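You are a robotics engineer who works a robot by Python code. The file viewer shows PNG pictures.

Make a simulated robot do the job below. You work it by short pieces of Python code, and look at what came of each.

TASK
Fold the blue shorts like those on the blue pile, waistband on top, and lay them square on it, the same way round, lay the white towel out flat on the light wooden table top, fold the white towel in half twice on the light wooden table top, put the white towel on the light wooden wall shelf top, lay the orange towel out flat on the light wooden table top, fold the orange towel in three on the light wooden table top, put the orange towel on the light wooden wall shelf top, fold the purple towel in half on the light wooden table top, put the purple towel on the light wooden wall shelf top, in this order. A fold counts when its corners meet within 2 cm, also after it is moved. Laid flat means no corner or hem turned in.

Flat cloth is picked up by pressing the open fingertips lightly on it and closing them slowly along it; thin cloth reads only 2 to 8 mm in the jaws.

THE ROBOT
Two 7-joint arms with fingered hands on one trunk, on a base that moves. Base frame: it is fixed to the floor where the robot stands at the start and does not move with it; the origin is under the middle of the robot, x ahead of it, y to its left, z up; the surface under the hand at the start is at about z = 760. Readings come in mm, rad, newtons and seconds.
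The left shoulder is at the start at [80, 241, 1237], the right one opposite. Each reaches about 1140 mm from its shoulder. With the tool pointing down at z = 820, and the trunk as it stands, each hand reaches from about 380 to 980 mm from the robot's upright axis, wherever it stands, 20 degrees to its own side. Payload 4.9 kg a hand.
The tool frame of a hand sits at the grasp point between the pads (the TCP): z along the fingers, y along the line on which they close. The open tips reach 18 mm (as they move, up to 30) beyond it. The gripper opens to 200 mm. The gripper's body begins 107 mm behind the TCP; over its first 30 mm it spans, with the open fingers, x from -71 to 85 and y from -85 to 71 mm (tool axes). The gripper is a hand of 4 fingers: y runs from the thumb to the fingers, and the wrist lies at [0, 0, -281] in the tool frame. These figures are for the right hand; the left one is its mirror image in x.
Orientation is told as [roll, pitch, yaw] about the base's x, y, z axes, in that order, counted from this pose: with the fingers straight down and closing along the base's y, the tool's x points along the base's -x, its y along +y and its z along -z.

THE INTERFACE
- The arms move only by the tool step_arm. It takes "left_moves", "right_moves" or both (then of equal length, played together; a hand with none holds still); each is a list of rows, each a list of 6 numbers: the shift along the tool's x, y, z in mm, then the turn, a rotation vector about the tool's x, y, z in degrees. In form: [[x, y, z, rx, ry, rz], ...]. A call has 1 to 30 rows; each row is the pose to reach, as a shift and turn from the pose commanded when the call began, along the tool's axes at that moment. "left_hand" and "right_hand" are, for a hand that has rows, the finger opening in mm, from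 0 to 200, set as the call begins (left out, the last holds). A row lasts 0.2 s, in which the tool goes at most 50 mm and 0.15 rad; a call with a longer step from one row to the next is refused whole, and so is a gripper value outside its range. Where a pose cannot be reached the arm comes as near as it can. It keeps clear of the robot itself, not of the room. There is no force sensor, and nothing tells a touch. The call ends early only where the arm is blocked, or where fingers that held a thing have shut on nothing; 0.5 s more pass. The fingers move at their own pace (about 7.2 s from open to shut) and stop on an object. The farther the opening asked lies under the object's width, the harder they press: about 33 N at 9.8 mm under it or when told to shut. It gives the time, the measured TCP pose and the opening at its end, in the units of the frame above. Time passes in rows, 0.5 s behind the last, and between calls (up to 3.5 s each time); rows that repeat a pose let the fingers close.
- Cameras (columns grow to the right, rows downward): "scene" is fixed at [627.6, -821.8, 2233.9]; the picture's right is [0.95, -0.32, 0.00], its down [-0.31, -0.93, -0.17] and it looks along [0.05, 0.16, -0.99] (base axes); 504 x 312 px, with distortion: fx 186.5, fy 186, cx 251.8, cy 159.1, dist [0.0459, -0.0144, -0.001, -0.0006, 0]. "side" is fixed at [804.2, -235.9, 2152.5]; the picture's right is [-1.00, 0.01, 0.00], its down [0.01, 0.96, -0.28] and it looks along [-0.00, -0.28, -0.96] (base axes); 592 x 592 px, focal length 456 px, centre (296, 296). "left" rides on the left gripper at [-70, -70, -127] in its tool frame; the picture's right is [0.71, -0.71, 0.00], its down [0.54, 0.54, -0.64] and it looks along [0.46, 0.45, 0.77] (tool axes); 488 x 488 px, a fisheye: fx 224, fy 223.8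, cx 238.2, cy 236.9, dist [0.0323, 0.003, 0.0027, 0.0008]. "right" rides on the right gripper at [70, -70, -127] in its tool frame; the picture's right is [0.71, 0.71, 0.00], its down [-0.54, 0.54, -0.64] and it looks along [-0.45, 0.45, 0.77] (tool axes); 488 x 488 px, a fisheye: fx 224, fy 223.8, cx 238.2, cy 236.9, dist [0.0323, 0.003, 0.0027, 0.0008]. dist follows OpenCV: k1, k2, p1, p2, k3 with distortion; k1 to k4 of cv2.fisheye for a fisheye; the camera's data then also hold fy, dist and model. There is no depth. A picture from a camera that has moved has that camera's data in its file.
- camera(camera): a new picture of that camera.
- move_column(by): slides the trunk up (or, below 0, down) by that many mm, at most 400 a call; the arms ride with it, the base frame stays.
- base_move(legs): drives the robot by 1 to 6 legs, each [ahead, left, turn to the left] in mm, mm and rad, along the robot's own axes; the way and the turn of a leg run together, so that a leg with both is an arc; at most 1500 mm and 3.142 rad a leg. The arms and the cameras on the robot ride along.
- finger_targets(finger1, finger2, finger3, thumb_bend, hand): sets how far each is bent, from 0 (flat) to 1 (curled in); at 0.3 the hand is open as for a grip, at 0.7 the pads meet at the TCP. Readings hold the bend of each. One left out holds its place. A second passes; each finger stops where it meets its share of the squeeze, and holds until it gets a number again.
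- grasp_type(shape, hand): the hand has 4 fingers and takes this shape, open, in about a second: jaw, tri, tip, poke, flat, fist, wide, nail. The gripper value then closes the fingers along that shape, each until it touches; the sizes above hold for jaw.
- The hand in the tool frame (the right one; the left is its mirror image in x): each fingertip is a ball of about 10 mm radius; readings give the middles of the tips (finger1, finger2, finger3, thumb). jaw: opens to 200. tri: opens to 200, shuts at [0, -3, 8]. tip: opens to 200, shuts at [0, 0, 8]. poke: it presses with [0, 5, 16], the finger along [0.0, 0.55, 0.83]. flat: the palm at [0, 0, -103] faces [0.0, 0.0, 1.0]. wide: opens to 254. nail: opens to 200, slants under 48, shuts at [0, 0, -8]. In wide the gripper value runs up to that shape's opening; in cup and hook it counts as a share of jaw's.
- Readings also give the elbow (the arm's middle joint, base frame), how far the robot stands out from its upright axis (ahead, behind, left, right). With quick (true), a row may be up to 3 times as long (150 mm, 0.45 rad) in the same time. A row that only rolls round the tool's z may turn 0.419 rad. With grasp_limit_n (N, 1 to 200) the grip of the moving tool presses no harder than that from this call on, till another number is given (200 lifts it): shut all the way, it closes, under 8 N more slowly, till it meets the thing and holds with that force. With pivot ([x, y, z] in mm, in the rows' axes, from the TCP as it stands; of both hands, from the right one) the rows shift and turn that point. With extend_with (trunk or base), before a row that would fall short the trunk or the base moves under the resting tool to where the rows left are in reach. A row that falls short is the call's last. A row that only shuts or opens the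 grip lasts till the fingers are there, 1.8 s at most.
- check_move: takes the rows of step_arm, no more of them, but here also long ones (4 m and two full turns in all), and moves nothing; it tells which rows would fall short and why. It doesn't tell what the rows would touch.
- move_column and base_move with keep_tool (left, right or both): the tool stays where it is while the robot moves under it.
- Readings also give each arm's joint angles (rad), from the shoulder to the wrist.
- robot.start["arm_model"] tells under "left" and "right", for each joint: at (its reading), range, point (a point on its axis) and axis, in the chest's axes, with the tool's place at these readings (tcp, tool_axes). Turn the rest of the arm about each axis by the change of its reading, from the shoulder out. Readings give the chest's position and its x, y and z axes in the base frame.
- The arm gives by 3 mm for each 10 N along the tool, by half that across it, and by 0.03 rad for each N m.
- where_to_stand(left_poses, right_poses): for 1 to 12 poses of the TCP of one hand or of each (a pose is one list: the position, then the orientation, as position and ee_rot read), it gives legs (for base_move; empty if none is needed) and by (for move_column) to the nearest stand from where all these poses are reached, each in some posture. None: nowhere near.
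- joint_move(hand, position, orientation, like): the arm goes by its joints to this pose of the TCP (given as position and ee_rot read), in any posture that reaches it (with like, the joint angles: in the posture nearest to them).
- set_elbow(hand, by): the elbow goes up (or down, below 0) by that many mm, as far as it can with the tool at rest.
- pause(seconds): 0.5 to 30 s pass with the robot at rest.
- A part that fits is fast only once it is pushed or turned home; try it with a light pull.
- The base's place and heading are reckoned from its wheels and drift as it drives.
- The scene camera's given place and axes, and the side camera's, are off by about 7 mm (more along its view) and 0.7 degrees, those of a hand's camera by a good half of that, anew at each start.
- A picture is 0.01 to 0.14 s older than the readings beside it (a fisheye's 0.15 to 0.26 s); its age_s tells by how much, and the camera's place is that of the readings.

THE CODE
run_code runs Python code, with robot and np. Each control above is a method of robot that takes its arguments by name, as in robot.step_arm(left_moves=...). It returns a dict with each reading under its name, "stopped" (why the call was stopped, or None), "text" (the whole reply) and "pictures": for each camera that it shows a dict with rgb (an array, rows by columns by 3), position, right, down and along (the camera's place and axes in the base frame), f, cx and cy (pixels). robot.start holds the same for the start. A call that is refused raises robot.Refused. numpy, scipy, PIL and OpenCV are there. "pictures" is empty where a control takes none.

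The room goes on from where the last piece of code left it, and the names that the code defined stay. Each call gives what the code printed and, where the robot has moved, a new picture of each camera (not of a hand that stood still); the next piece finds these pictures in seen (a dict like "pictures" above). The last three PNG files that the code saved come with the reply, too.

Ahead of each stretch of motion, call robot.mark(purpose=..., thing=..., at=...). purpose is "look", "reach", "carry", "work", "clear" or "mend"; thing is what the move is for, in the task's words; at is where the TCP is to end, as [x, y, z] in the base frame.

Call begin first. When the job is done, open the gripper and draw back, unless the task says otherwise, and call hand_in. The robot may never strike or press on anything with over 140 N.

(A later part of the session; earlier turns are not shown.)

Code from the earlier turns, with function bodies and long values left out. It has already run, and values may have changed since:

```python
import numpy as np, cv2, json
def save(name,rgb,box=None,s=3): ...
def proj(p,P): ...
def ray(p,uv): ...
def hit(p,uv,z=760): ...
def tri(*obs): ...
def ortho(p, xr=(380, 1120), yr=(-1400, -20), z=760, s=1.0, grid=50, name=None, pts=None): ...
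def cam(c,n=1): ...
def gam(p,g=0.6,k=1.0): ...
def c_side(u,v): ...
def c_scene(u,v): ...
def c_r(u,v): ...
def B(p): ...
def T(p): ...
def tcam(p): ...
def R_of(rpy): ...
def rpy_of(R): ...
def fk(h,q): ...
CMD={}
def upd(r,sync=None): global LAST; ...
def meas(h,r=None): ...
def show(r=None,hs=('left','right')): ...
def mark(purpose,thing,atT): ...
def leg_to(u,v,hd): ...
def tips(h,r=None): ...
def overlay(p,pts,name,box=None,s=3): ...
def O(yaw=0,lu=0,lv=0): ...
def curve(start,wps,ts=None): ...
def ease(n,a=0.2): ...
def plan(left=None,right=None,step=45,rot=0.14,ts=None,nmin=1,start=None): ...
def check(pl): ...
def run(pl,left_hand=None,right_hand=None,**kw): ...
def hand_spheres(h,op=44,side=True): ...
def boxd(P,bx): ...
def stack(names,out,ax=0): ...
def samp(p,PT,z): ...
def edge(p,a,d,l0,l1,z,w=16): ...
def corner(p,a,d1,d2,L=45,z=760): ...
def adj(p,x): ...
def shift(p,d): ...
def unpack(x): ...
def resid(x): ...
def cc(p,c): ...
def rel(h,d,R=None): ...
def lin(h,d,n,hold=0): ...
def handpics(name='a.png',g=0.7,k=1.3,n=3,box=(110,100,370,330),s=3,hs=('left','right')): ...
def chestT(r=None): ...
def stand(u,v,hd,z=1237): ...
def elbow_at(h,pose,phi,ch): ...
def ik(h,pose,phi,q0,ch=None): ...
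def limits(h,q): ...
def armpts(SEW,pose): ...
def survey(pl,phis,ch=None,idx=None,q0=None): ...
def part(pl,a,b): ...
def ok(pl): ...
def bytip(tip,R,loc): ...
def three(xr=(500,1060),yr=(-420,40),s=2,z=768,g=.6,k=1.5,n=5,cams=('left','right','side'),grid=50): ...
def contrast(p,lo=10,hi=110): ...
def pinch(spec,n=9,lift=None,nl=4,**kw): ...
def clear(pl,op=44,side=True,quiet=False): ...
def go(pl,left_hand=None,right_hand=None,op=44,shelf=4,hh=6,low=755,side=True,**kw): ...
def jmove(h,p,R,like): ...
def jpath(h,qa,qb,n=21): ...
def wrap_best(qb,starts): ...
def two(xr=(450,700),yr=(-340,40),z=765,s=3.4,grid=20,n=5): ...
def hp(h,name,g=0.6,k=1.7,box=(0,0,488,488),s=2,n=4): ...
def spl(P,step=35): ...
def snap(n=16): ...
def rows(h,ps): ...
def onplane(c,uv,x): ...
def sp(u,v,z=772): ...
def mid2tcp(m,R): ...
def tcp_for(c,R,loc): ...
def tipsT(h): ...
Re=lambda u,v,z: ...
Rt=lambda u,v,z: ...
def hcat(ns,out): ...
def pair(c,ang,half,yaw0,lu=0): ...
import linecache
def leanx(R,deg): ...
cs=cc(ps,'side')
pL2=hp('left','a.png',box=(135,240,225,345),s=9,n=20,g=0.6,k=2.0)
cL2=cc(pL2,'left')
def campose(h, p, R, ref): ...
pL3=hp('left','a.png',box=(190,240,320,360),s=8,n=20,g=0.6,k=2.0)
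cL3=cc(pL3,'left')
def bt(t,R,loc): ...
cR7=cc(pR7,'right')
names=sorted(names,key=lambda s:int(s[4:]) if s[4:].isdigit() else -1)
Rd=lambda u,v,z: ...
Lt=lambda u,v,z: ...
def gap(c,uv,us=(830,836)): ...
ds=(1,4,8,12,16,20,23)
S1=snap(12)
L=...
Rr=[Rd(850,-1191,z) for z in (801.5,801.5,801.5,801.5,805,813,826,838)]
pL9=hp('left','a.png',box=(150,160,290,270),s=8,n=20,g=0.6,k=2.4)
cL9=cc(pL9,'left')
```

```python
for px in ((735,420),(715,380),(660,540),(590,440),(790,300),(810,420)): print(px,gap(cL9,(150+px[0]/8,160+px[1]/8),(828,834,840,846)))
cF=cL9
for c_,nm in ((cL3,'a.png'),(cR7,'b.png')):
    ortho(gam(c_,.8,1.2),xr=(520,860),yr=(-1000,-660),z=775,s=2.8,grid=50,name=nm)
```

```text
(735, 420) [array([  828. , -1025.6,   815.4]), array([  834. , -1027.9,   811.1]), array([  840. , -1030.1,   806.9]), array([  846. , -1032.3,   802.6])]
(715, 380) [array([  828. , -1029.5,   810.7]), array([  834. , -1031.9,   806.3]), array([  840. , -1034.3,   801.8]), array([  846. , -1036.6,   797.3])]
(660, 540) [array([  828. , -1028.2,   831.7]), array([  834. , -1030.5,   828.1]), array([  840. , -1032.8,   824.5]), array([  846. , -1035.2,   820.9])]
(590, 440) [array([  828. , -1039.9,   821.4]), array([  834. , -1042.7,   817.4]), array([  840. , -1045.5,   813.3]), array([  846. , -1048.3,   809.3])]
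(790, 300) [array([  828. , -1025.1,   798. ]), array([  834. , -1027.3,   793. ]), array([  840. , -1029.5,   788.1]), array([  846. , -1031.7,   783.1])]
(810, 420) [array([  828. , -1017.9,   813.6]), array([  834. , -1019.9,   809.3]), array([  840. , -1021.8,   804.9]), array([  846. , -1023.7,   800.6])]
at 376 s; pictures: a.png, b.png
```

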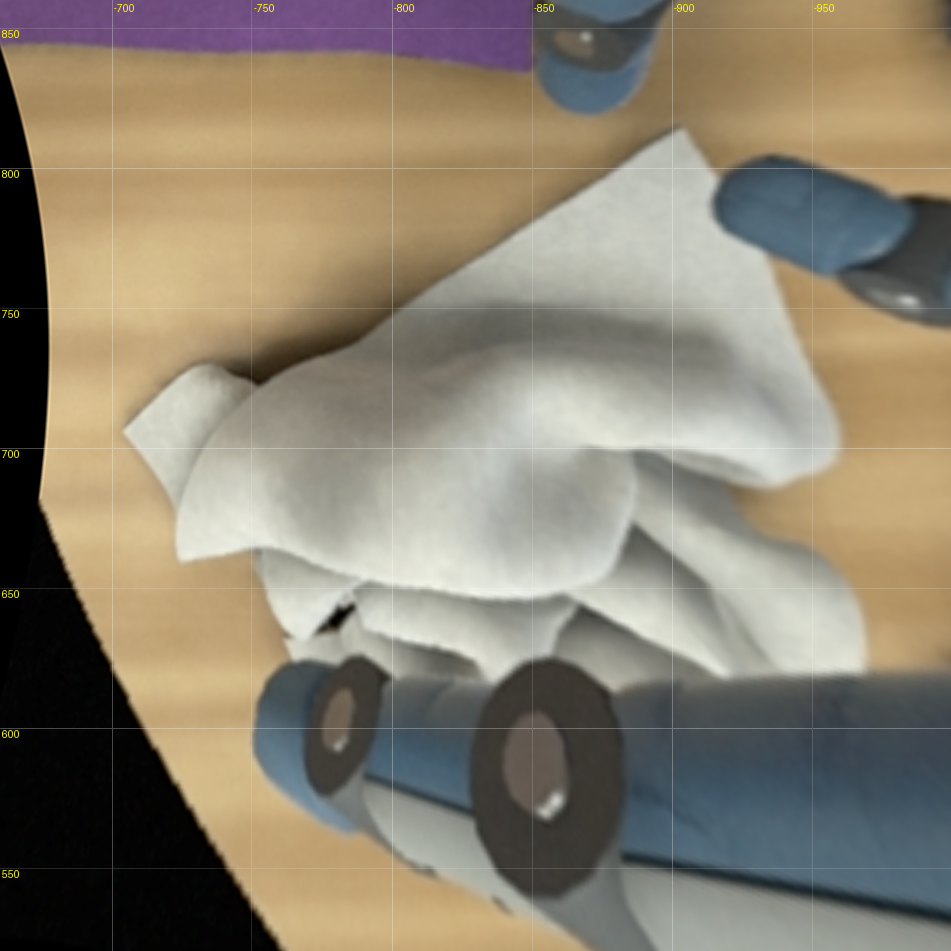

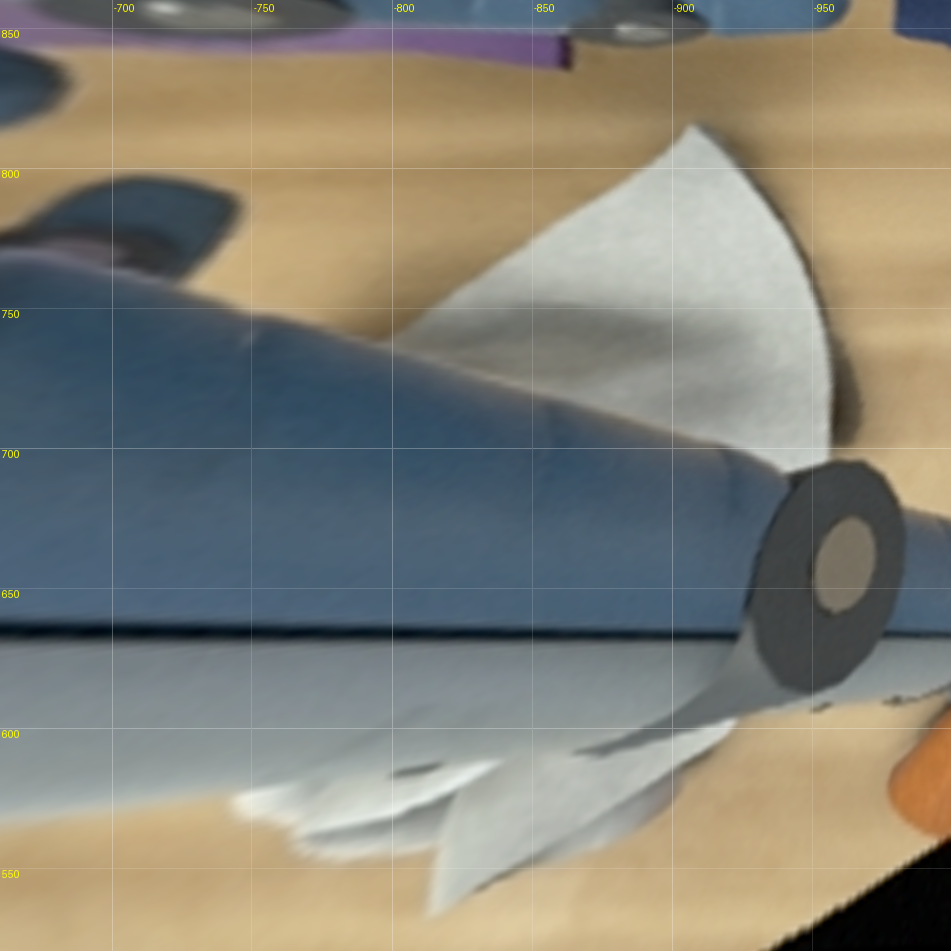

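```python
save('a.png',gam(pL3,.8,1.15)['rgb'],(50,10,250,260),4)
save('b.png',gam(pL2,.8,1.15)['rgb'],(0,0,200,220),4)
ps=robot.start['pictures']['side']
uv=proj(cs,np.array([690,-830,770.])); print(uv)
save('c.png',gam(ps,.9,1.15)['rgb'],(int(uv[0])-50,int(uv[1])-50,int(uv[0])+50,int(uv[1])+50),9)
```

```text
[357.42609783 220.02560645]
at 376 s; pictures: a.png, b.png, c.png
```

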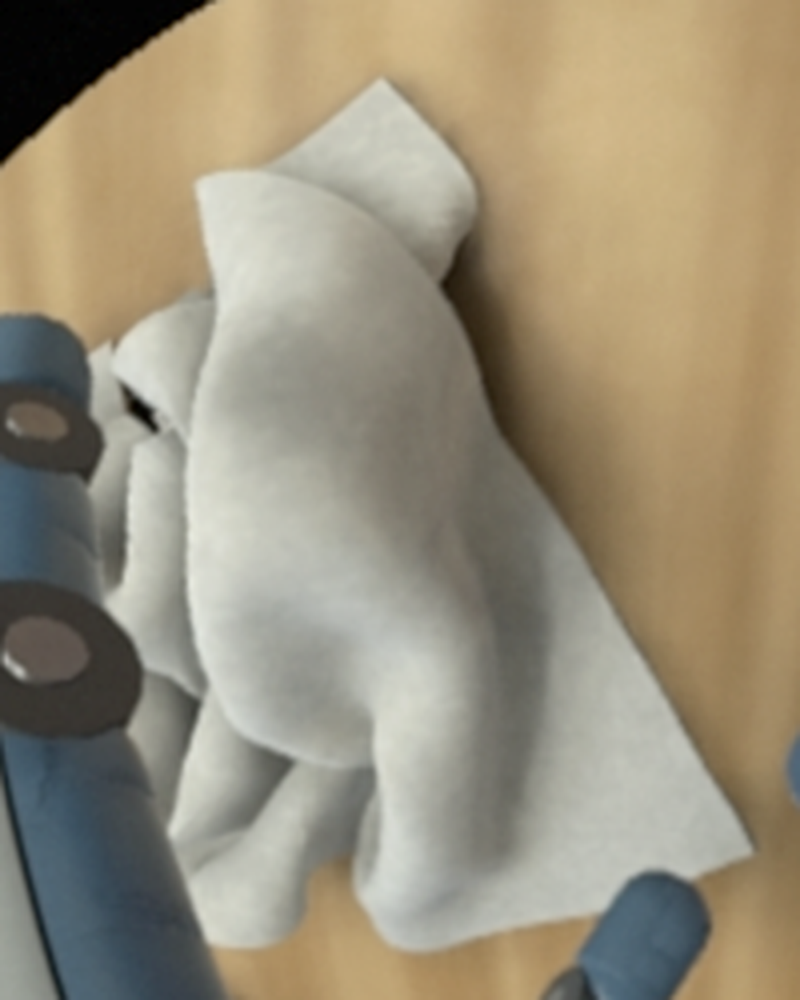

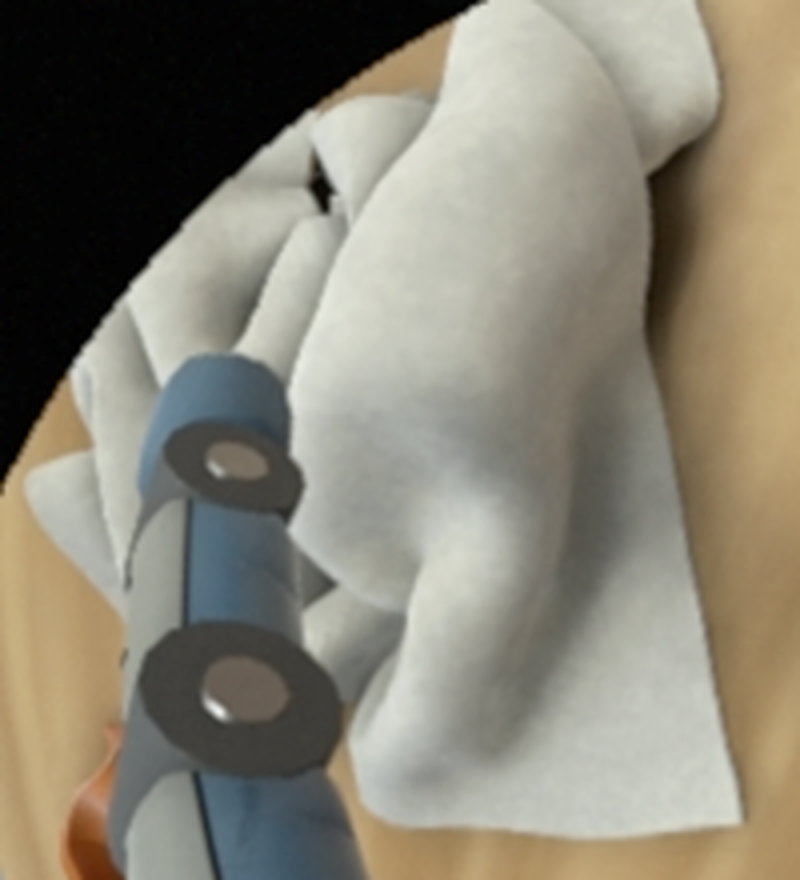

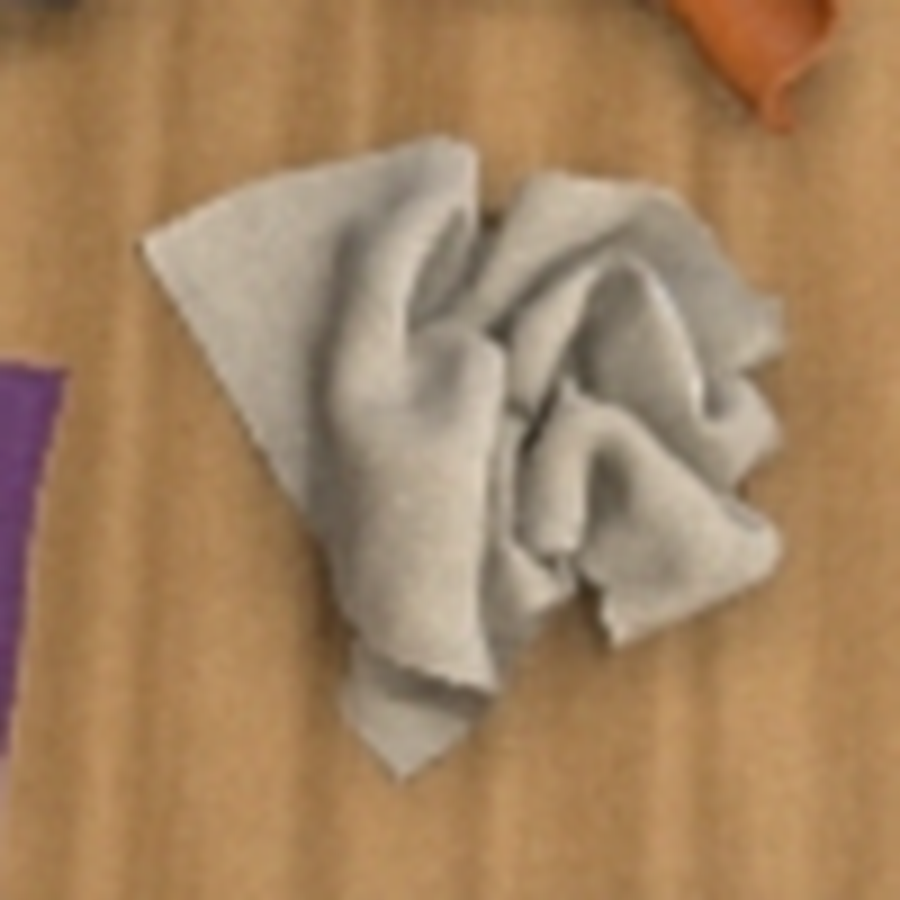

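```python
def S9(x,y): return (cs,(307+x/9,170+y/9))
def L3(x,y): return (cL3,(50+x/4,10+y/4))
def L2(x,y): return (cL2,(x/4,y/4))
print('A',tri(S9(140,243),L3(757,850),L2(745,823)), tri(L3(757,850),L2(745,823),(cR7,proj(cR7,np.array([816.5,-908,775.])))))
print('B',tri(S9(402,780),L3(383,78)))
print('C',tri(S9(497,692),L3(196,180)))
print('Bfold',tri(S9(342,705),L3(476,205),L2(718,100)))
print('D',tri(S9(617,645),L3(110,342)))
print('rollfoot',tri(S9(315,530),L3(497,430),L2(647,345)))
print('rolltip',tri(S9(503,350),L3(235,730)))
```

```text
A (array([ 813.92867999, -888.4180077 ,  796.99630561]), [0.7606376660677803, 1.399454809722065, 1.9479210929577864]) (array([ 816.6524802 , -905.73566463,  772.63244537]), [0.9825833678840306, 0.9996843053885744, 0.04695261465919008])
B (array([ 699.73537103, -701.76636243,  758.77054103]), [0.7575076578897042, 0.7575076578897723])
C (array([ 670.49860757, -725.96837025,  791.9675383 ]), [0.03803461312091293, 0.038034613120637675])
Bfold (array([ 722.97607775, -731.80194713,  752.55094272]), [0.4752089651319111, 1.763410123722992, 1.6498949905454012])
D (array([ 624.12585537, -762.51368394,  762.95012571]), [1.0782267441927635, 1.0782267441927211])
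rollfoot (array([ 739.11398355, -789.41100423,  776.03108063]), [0.31994952699035545, 2.529394207934774, 2.3090595127358897])
rolltip (array([ 679.26410848, -851.50310937,  813.62266421]), [1.5708781053019623, 1.5708781053019925])
at 376 s; pictures: none, as the robot has not moved
```

```python
mark('reach','white towel',(797,-935,848))
pl=plan(left=[((800,-975,880),leanx(O(214),18)),((745,-810,900),leanx(O(195),5)),((705,-680,868),O(180))],
        right=[((850,-1280,885),O(89,0,-8)),((832,-1100,895),O(86)),((797,-935,848),O(84))],step=42)
go(pl,left_hand=28,right_hand=28,op=30,hh=8)
show(hs=('left','right'))
pRa=hp('right','a.png',box=(100,0,340,200),s=4,n=16,g=0.6,k=2.0); cRa=cc(pRa,'right')
print((proj(cRa,np.array([840,-1030,807.]))-[100,0])*4,(proj(cRa,np.array([831,-1026,795.]))-[100,0])*4)
ortho(gam(cRa,.8,1.2),xr=(660,900),yr=(-1080,-800),z=770,s=3.2,grid=20,name='b.png')
S1=snap(12); ortho(contrast(S1,15,110),xr=(780,1150),yr=(-1280,-880),z=803,s=2.4,grid=20,name='c.png')
```

```text
rows 21 lshelf=126@13 lwall=262@4 llow=813@0 rshelf=142@20 rwall=258@0 rlow=830@20 hh=-21@8
Traceback (most recent call last):
  File "code148", line 5, in <module>
    go(pl,left_hand=28,right_hand=28,op=30,hh=8)
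    ~~^^^^^^^^^^^^^^^^^^^^^^^^^^^^^^^^^^^^^^^^^^
  File "code47", line 19, in go
    if v[0]<lim: raise RuntimeError(f'clearance {k} {v}')
                 ^^^^^^^^^^^^^^^^^^^^^^^^^^^^^^^^^^^^^^^^
RuntimeError: clearance hh (-21, 8)
at 376 s; pictures: none, as the robot has not moved
```

```python
pl=plan(left=[((785,-935,885),leanx(O(210),14)),((730,-770,895),leanx(O(190),3)),((705,-680,868),O(180))],
        right=[((850,-1310,880),O(89,0,-10)),((838,-1170,895),O(87,0,-2)),((797,-935,848),O(84))],step=44,ts=[0,1,2,3.2])
go(pl,left_hand=28,right_hand=28,op=30,hh=8)
show(hs=('left','right'))
pRa=hp('right','a.png',box=(100,0,340,200),s=4,n=16,g=0.6,k=2.0); cRa=cc(pRa,'right')
print((proj(cRa,np.array([840,-1030,807.]))-[100,0])*4,(proj(cRa,np.array([831,-1026,795.]))-[100,0])*4)
ortho(gam(cRa,.8,1.2),xr=(660,900),yr=(-1080,-800),z=770,s=3.2,grid=20,name='b.png')
S1=snap(12); ortho(contrast(S1,15,110),xr=(780,1150),yr=(-1280,-880),z=803,s=2.4,grid=20,name='c.png')
```

```text
rows 24 lshelf=129@10 lwall=265@0 llow=814@0 rshelf=142@23 rwall=258@0 rlow=830@23 hh=98@23
t 381.5 base T [ 159. -997.] 0.1 chest z 1244.4
left: T [ 705.2 -680.4  867.6] rpy [ -0.1  -0.3 180. ] open 27.8 elbow [ 447. -360. 1211.] q [ 1.18  1.52 -1.77  2.17  1.41 -1.44 -0.57] err [ 0.2 -0.4 -0.4]
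   tips [[-145.5, 0.6, -13.6], [-0.1, 23.3, 8.2], [145.6, 0.6, -12.7], [0.5, -23.3, 8.6]] [0.0, 0.65, 0.0, 0.65]
right: T [ 798.4 -936.2  847.3] rpy [ 0.1  0.  84.3] open 29.1 elbow [  680. -1324.  1229.] q [ 0.28  1.56 -1.81  1.66 -1.61  1.34  1.49] err [ 1.4 -1.2 -0.7]
   tips [[143.2, -0.2, -10.6], [0.1, 23.9, 7.8], [-143.0, 0.6, -11.7], [-0.6, -24.2, 8.4]] [0.0, 0.65, 0.0, 0.64]
[705.70260059 286.69004711] [717.3014275  335.42375712]
at 381 s; pictures: scene, right, left, side, a.png, b.png, c.png
```

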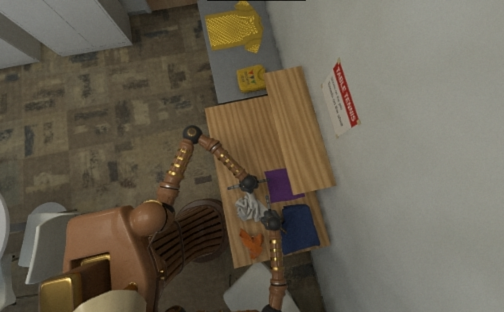

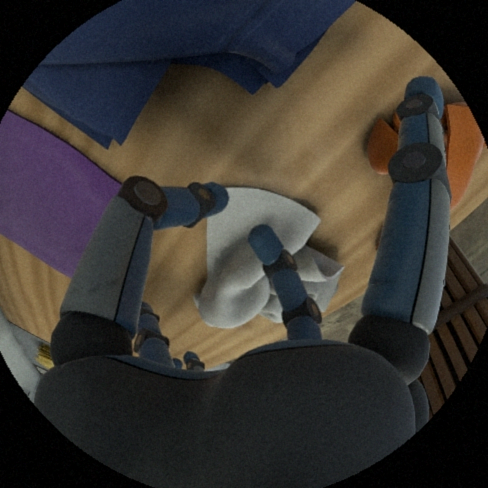

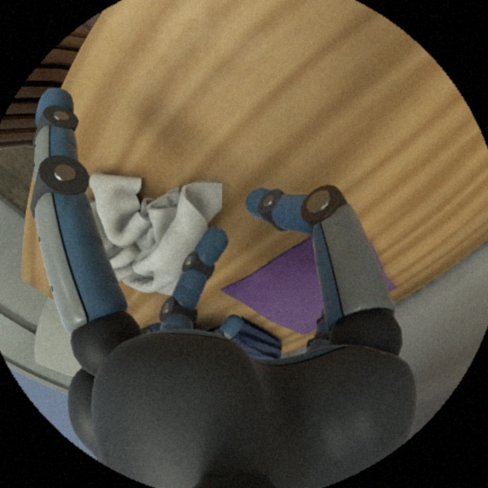

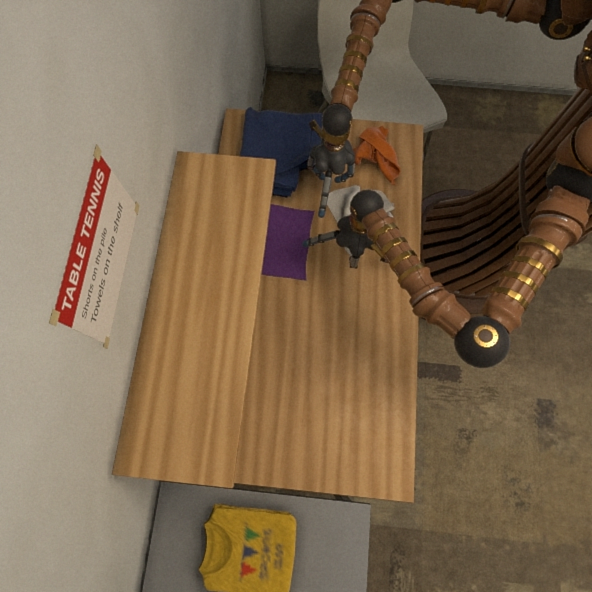

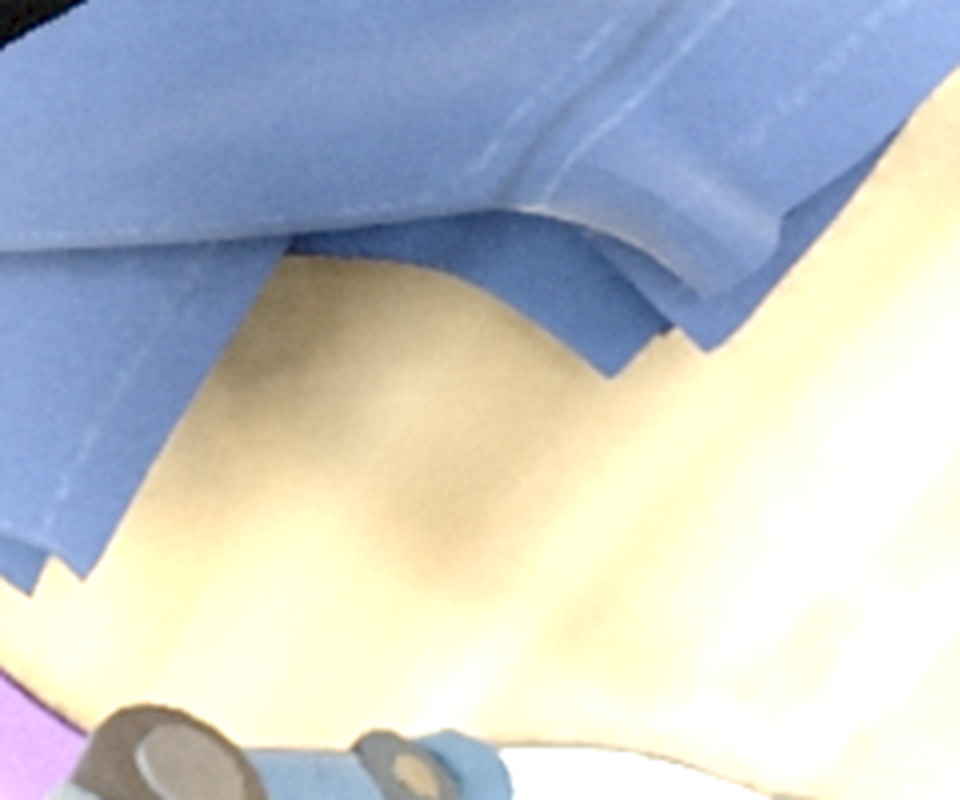

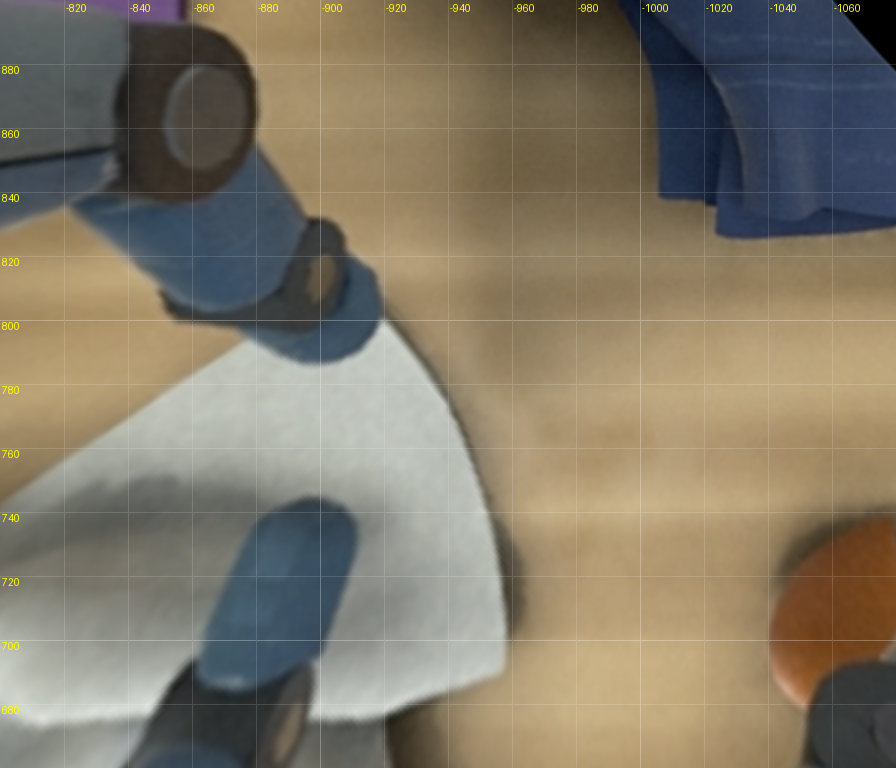

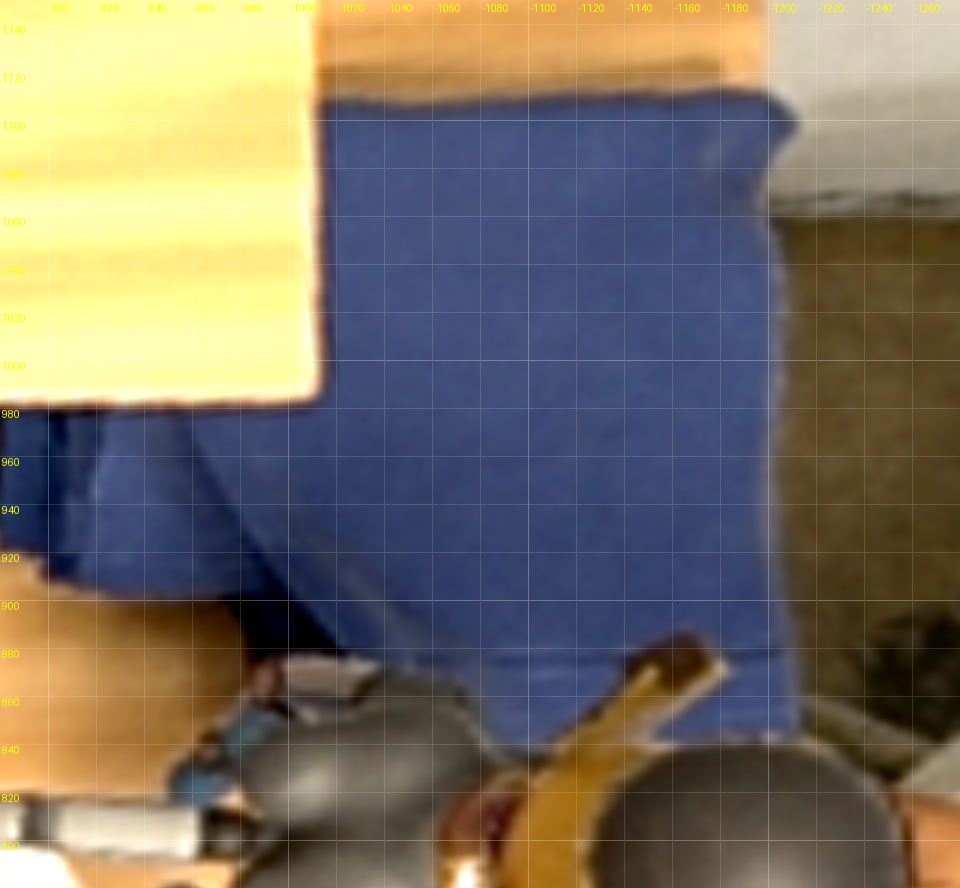

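```python
print(tri((cF,(150+735/8,160+420/8)),(cRa,(100+710/4,298/4))))
RA=O(84); pA=np.array([781.5,-897.,777.3])
mark('reach','white towel',pA)
pl=plan(right=[(pA+[6,-8,32],RA),(pA+[0,0,8],RA)],step=20)
pl['right']+=[(pA+[0,0,3],RA),(pA,RA)]
go(pl,op=28,hh=8)
show(hs=('right',))
pinch({'right':(0,0,0.6)},n=8,lift=(0,0,24),nl=3)
show(hs=('right',))
b=hp('right','a.png',box=(130,120,350,320),s=4,g=.8,k=1.2)
b=hp('left','b.png',box=(60,150,300,370),s=4,g=.8,k=1.2)
```

```text
(array([  838.20920546, -1029.14881501,   808.1411769 ]), [0.2728076424557389, 0.272807642455946])
rows 7 rshelf=134@2 rwall=321@0 rlow=759@6 hh=88@1
t 383.0 base T [ 159. -997.] 0.0 chest z 1244.7
right: T [ 783.1 -897.3  780.8] rpy [-0.1 -0.1 84.3] open 29.4 elbow [  683. -1284.  1185.] q [ 0.19  1.46 -1.86  1.59 -1.69  1.28  1.53] err [ 1.6 -0.3  3.5]
   tips [[143.2, -0.2, -10.6], [0.6, 23.2, 6.8], [-143.0, 0.6, -11.7], [0.0, -22.6, 8.2]] [0.0, 0.65, 0.0, 0.64]
t 386.9 base T [ 159. -997.] 0.0 chest z 1244.4
right: T [ 782.3 -897.9  801.2] rpy [ 0.1  0.  84.3] open 0.0 elbow [  683. -1288.  1197.] q [ 0.2   1.49 -1.84  1.61 -1.67  1.3   1.54] err [ 0.8 -0.9 -0.7]
   tips [[116.0, -0.1, 5.9], [0.6, 7.0, 6.4], [-115.3, -0.4, 6.6], [0.4, -4.6, 6.4]] [0.26, 0.71, 0.26, 0.7]
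at 387 s; pictures: scene, right, side, a.png, b.png
```

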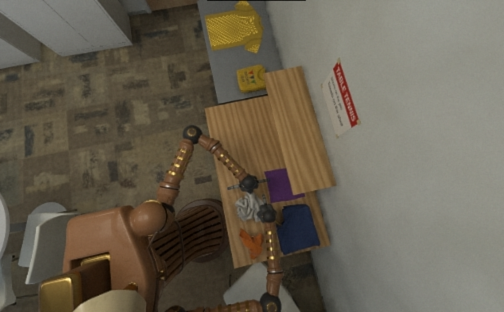

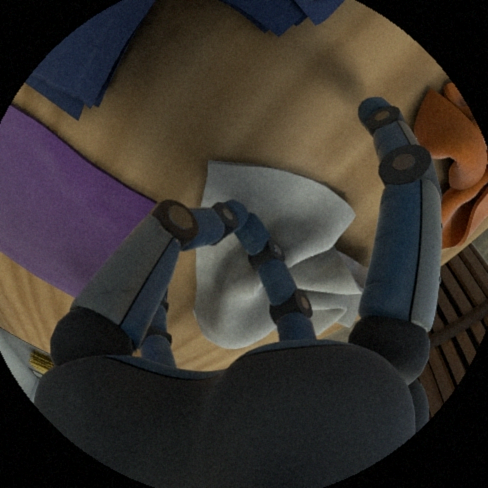

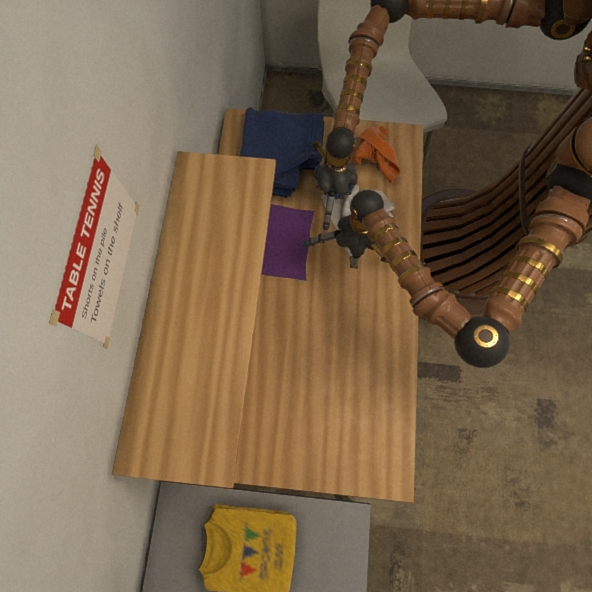

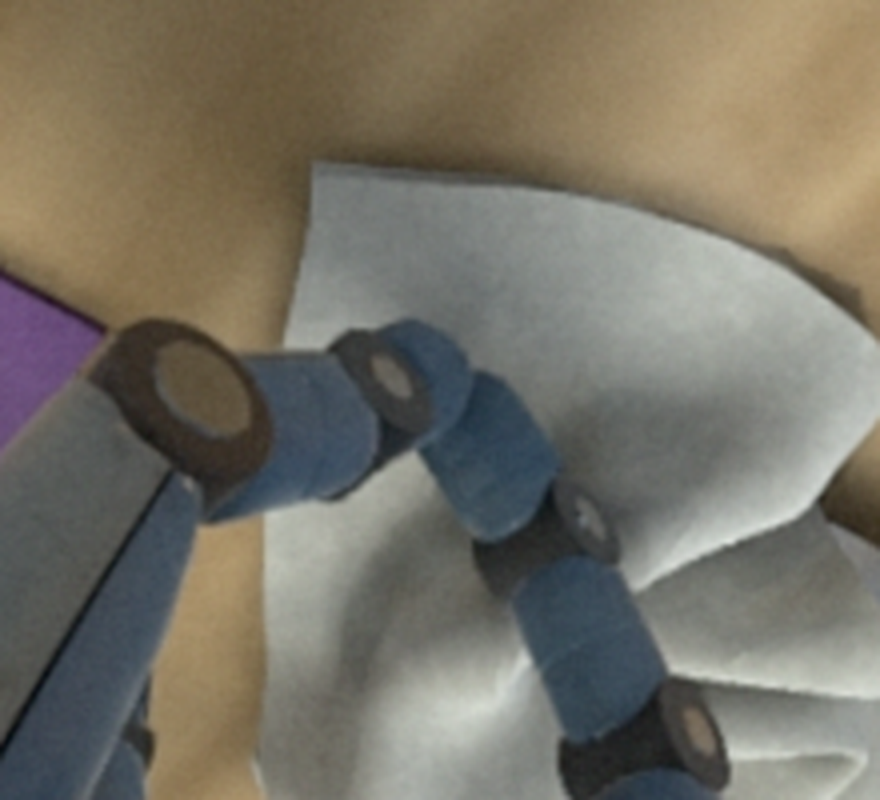

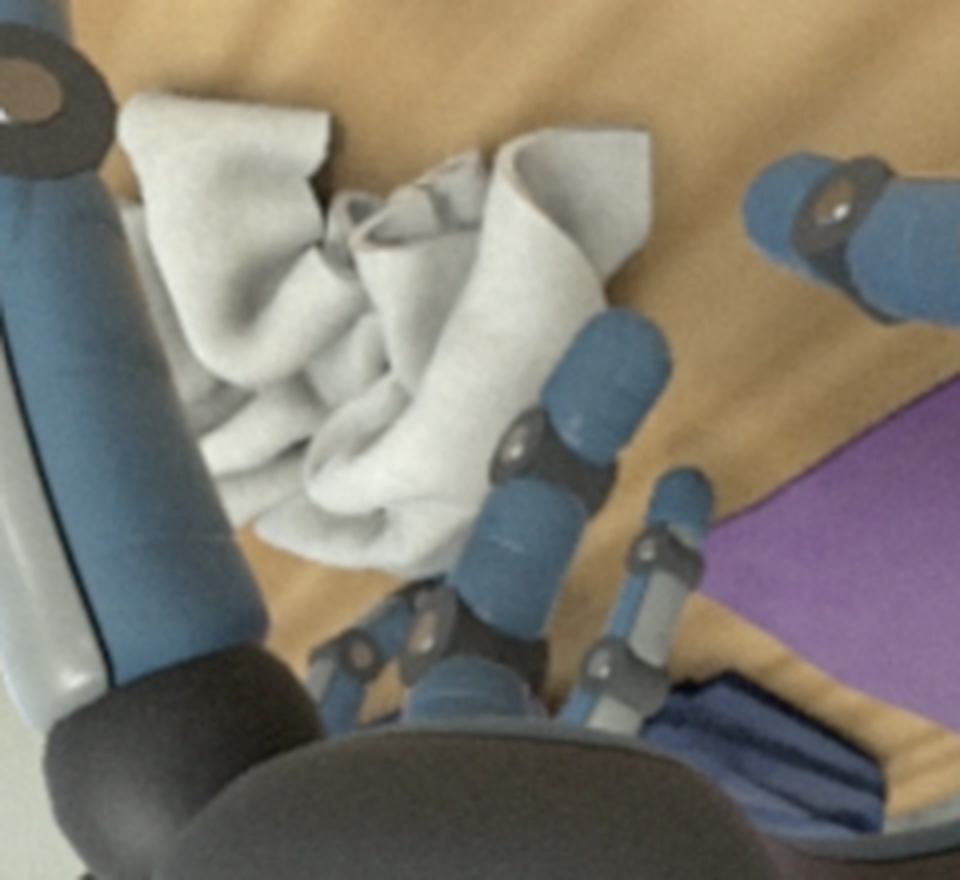

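```python
pb=cam('right',10); cb=cc(pb,'right')
for z in (762,768,773): print(hit(cb,(130+314/4,120+162/4),z))
ortho(gam(cb,.8,1.2),xr=(660,900),yr=(-1000,-760),z=766,s=3.6,grid=20,name='b.png')
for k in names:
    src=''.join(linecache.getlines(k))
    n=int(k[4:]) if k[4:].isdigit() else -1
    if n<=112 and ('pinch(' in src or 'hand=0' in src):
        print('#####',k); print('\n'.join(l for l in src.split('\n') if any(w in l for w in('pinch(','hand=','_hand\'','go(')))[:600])
```

```text
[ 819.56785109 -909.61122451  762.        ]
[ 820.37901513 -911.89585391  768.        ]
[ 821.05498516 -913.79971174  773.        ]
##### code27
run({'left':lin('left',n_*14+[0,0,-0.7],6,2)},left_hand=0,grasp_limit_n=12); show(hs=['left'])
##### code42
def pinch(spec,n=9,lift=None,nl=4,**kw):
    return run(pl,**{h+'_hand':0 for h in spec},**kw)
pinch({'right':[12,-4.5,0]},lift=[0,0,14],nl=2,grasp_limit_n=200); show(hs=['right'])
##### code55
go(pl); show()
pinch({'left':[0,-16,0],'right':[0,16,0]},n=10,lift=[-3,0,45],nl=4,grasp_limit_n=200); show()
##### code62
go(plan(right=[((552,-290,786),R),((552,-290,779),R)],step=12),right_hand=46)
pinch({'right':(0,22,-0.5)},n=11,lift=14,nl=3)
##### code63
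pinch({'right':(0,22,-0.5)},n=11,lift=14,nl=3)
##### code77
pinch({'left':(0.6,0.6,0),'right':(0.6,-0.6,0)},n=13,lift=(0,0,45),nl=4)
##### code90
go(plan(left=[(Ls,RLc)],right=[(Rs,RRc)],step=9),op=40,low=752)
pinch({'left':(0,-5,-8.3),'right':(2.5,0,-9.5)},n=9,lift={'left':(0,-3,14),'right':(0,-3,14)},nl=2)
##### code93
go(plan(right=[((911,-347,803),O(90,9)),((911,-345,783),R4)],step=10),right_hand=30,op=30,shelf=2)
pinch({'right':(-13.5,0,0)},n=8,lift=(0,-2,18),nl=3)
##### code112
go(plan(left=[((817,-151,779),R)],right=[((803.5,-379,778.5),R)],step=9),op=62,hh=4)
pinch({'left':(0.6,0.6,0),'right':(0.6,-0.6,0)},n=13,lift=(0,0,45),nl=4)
at 387 s; pictures: b.png
```

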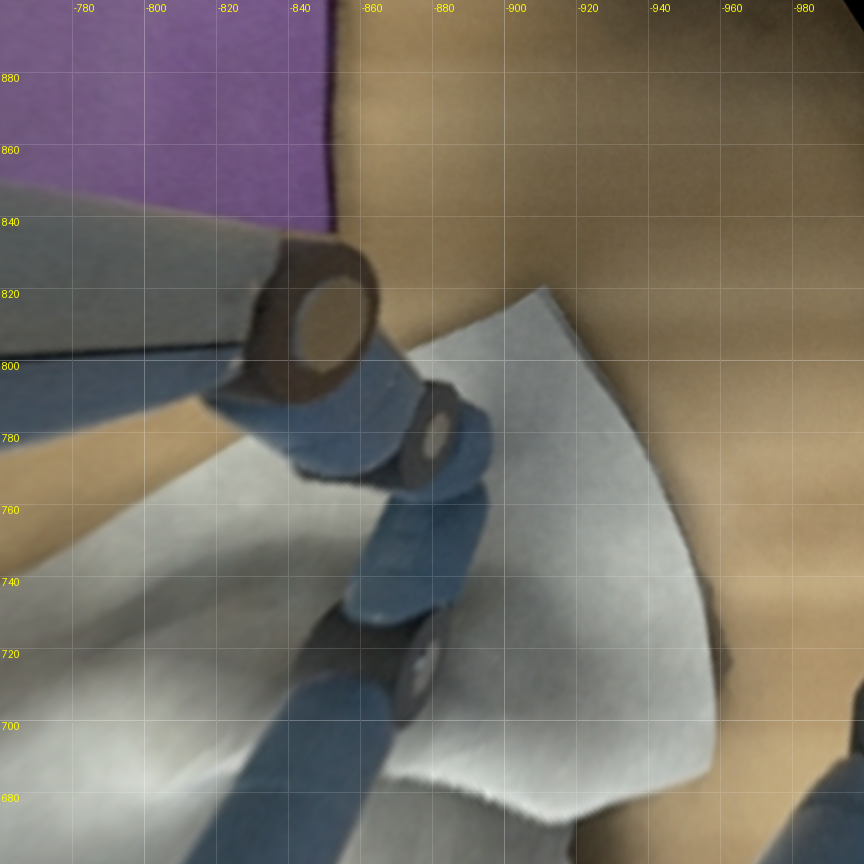

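```python
RA=O(76); yA=RA[:,1]; cA=np.array([820.4,-911.9,0]); pA=cA+12*yA+[0,0,777.0]
mark('mend','white towel',pA)
p0=CMD['right'][0]
pl=plan(right=[(p0*.4+pA*.6+[0,0,17],O(79)),(pA+[0,0,16],RA)],step=8,nmin=6)
pl['right']+=[(pA+[0,0,8],RA),(pA+[0,0,3],RA),(pA,RA)]
go(pl,right_hand=40,op=40,hh=8)
show(hs=('right',))
b=hp('right','a.png',box=(150,130,330,290),s=5,g=.8,k=1.2,n=8)
```

```text
rows 10 rshelf=118@6 rwall=318@6 rlow=759@9 hh=85@2
t 389.1 base T [ 159. -997.] 0.1 chest z 1244.7
right: T [ 809.  -908.7  780.3] rpy [ 0.4 -0.1 76. ] open 40.0 elbow [  681. -1289.  1183.] q [ 0.2   1.46 -1.85  1.52 -1.67  1.28  1.6 ] err [0.2 0.3 3.3]
   tips [[145.7, -0.2, -12.5], [0.5, 29.6, 8.2], [-145.6, -1.4, -13.3], [0.3, -30.0, 7.8]] [0.0, 0.63, 0.0, 0.62]
at 389 s; pictures: scene, right, side, a.png
```

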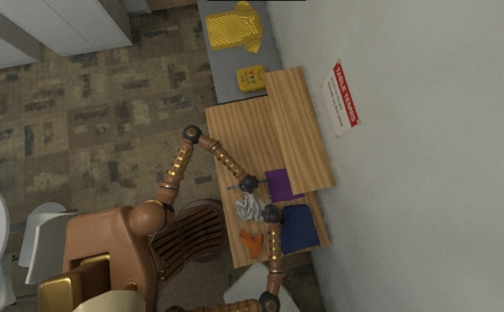

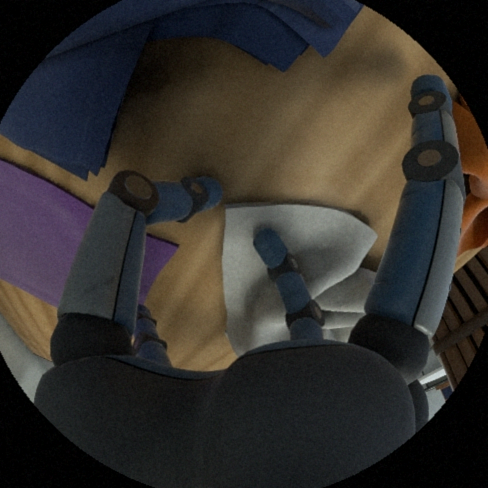

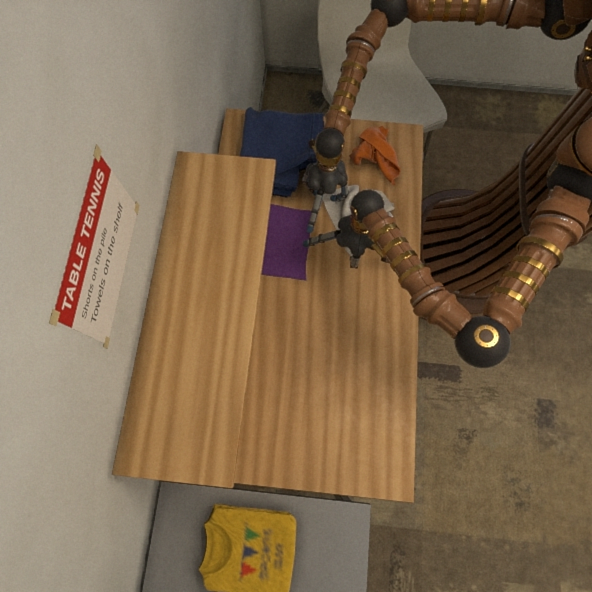

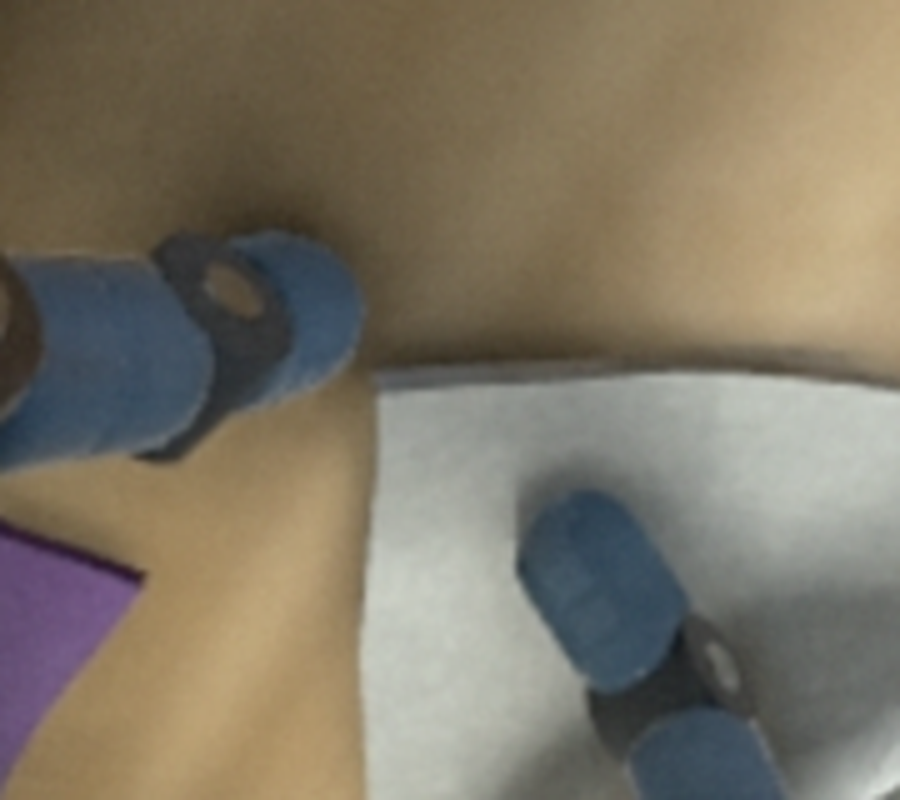

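```python
p0,R=CMD['right']; R2=leanx(R,2.5)
if (R2@np.array([0,-30,8.]))[2]>(R2@np.array([0,30,8.]))[2]: R2=leanx(R,-2.5)
mark('mend','white towel',p0+yA*20+[0,0,24])
ps=[(p0+yA*20*min((i+1)/8,1)+[0,0,-0.6-0.05*i],R2) for i in range(10)]
ps+=[(ps[-1][0]+[0,0,8*(i+1)],R2) for i in range(3)]
run({'right':ps},right_hand=0)
show(hs=('right',))
b=hp('right','a.png',box=(150,130,330,290),s=5,g=.8,k=1.2,n=8)
b=hp('left','b.png',box=(60,150,300,370),s=4,g=.8,k=1.2)
```

```text
t 392.1 base T [ 159. -997.] 0.0 chest z 1244.4
right: T [ 790.7 -904.6  799.7] rpy [ 2.5  0.  76. ] open 10.9 elbow [  683. -1293.  1191.] q [ 0.21  1.48 -1.83  1.57 -1.63  1.31  1.62] err [ 1.4 -0.5 -0.3]
   tips [[120.6, 0.2, 4.2], [0.0, 19.1, 3.9], [-121.2, 0.8, 4.2], [-0.3, 3.5, 4.3]] [0.23, 0.68, 0.22, 0.7]
at 392 s; pictures: scene, right, side, a.png, b.png
```

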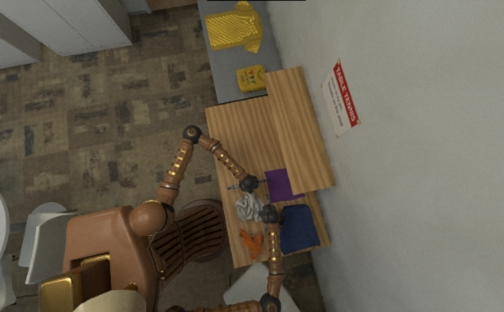

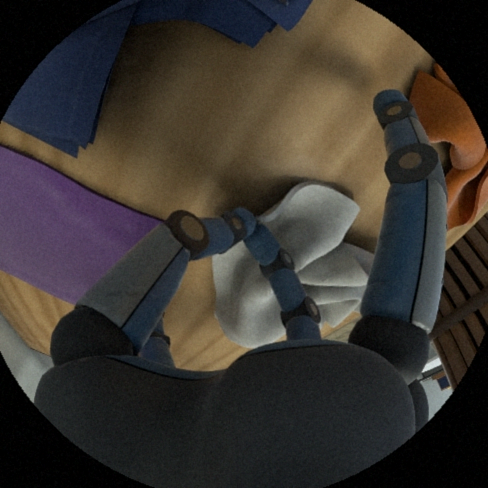

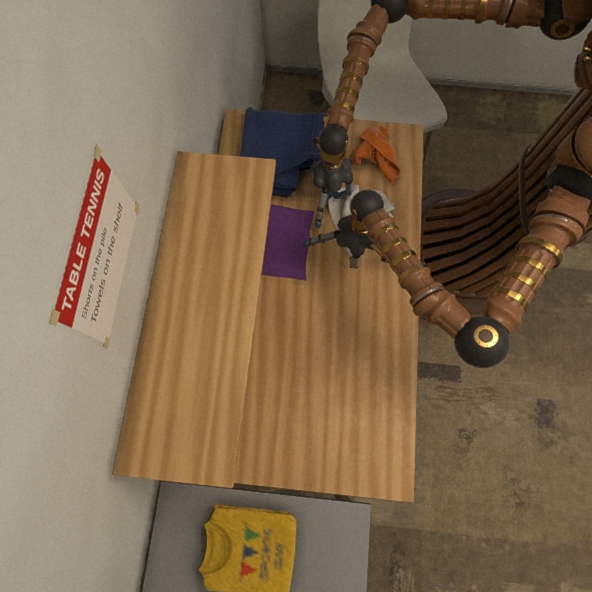

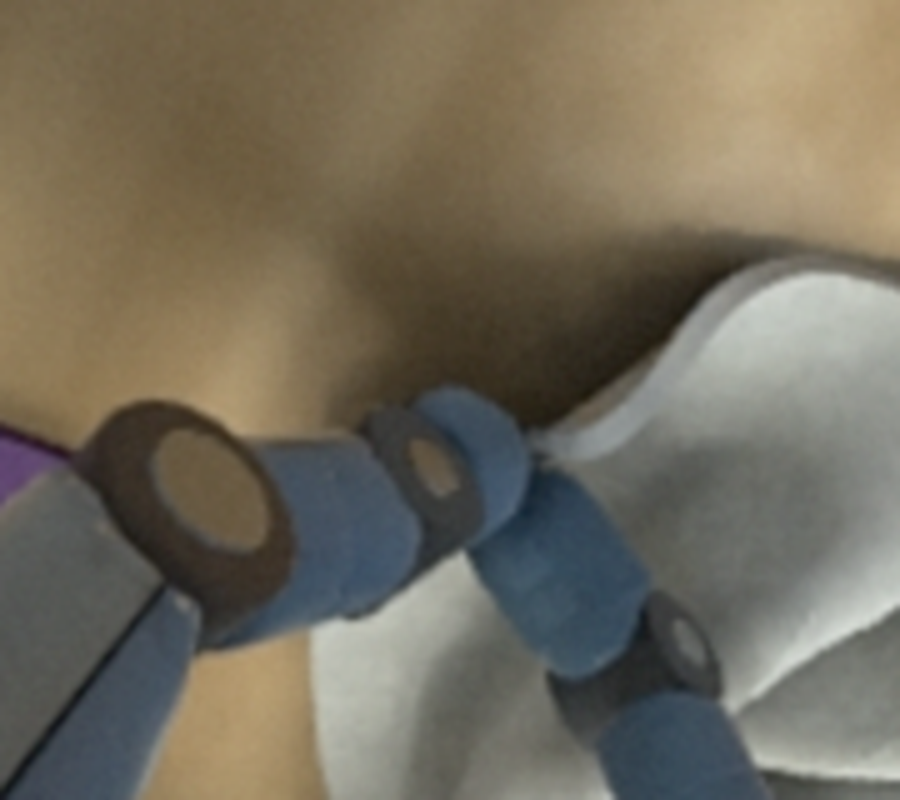

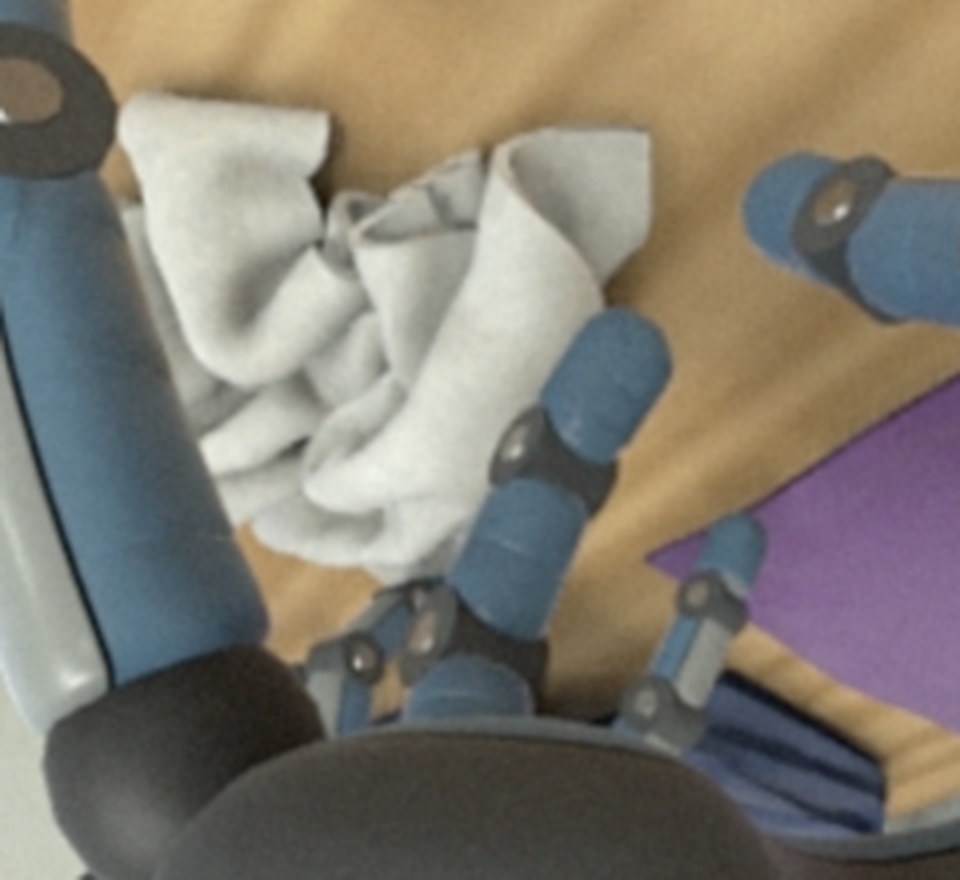

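```python
mark('work','white towel',(665,-915,935))
pl=plan(right=[((765,-912,865),O(70)),((700,-918,920),O(60)),((660,-918,935),O(55))],step=30)
go(pl,op=12,hh=4)
show(hs=('right',))
b=hp('right','a.png',box=(100,100,400,400),s=3,g=.8,k=1.2,n=6)
pb=hp('left','b.png',box=(60,130,300,350),s=4,g=.8,k=1.2,n=8); cb=cc(pb,'left')
ortho(gam(cb,.8,1.2),xr=(560,820),yr=(-900,-640),z=764,s=3.6,grid=20,name='c.png')
```

```text
rows 9 rshelf=127@0 rwall=337@0 rlow=793@0 hh=55@8
t 394.4 base T [ 159. -997.] 0.0 chest z 1244.9
right: T [ 660.7 -918.9  935. ] rpy [-0.2 -0.1 55.1] open 9.6 elbow [  678. -1331.  1275.] q [ 0.3   1.65 -1.69  2.03 -1.56  1.43  2.34] err [ 0.7 -0.9 -0. ]
   tips [[117.2, -0.2, 5.7], [-1.2, 16.9, 4.4], [-116.9, 0.4, 6.1], [0.4, 4.6, 3.6]] [0.25, 0.69, 0.25, 0.7]
at 395 s; pictures: scene, right, side, a.png, b.png, c.png
```

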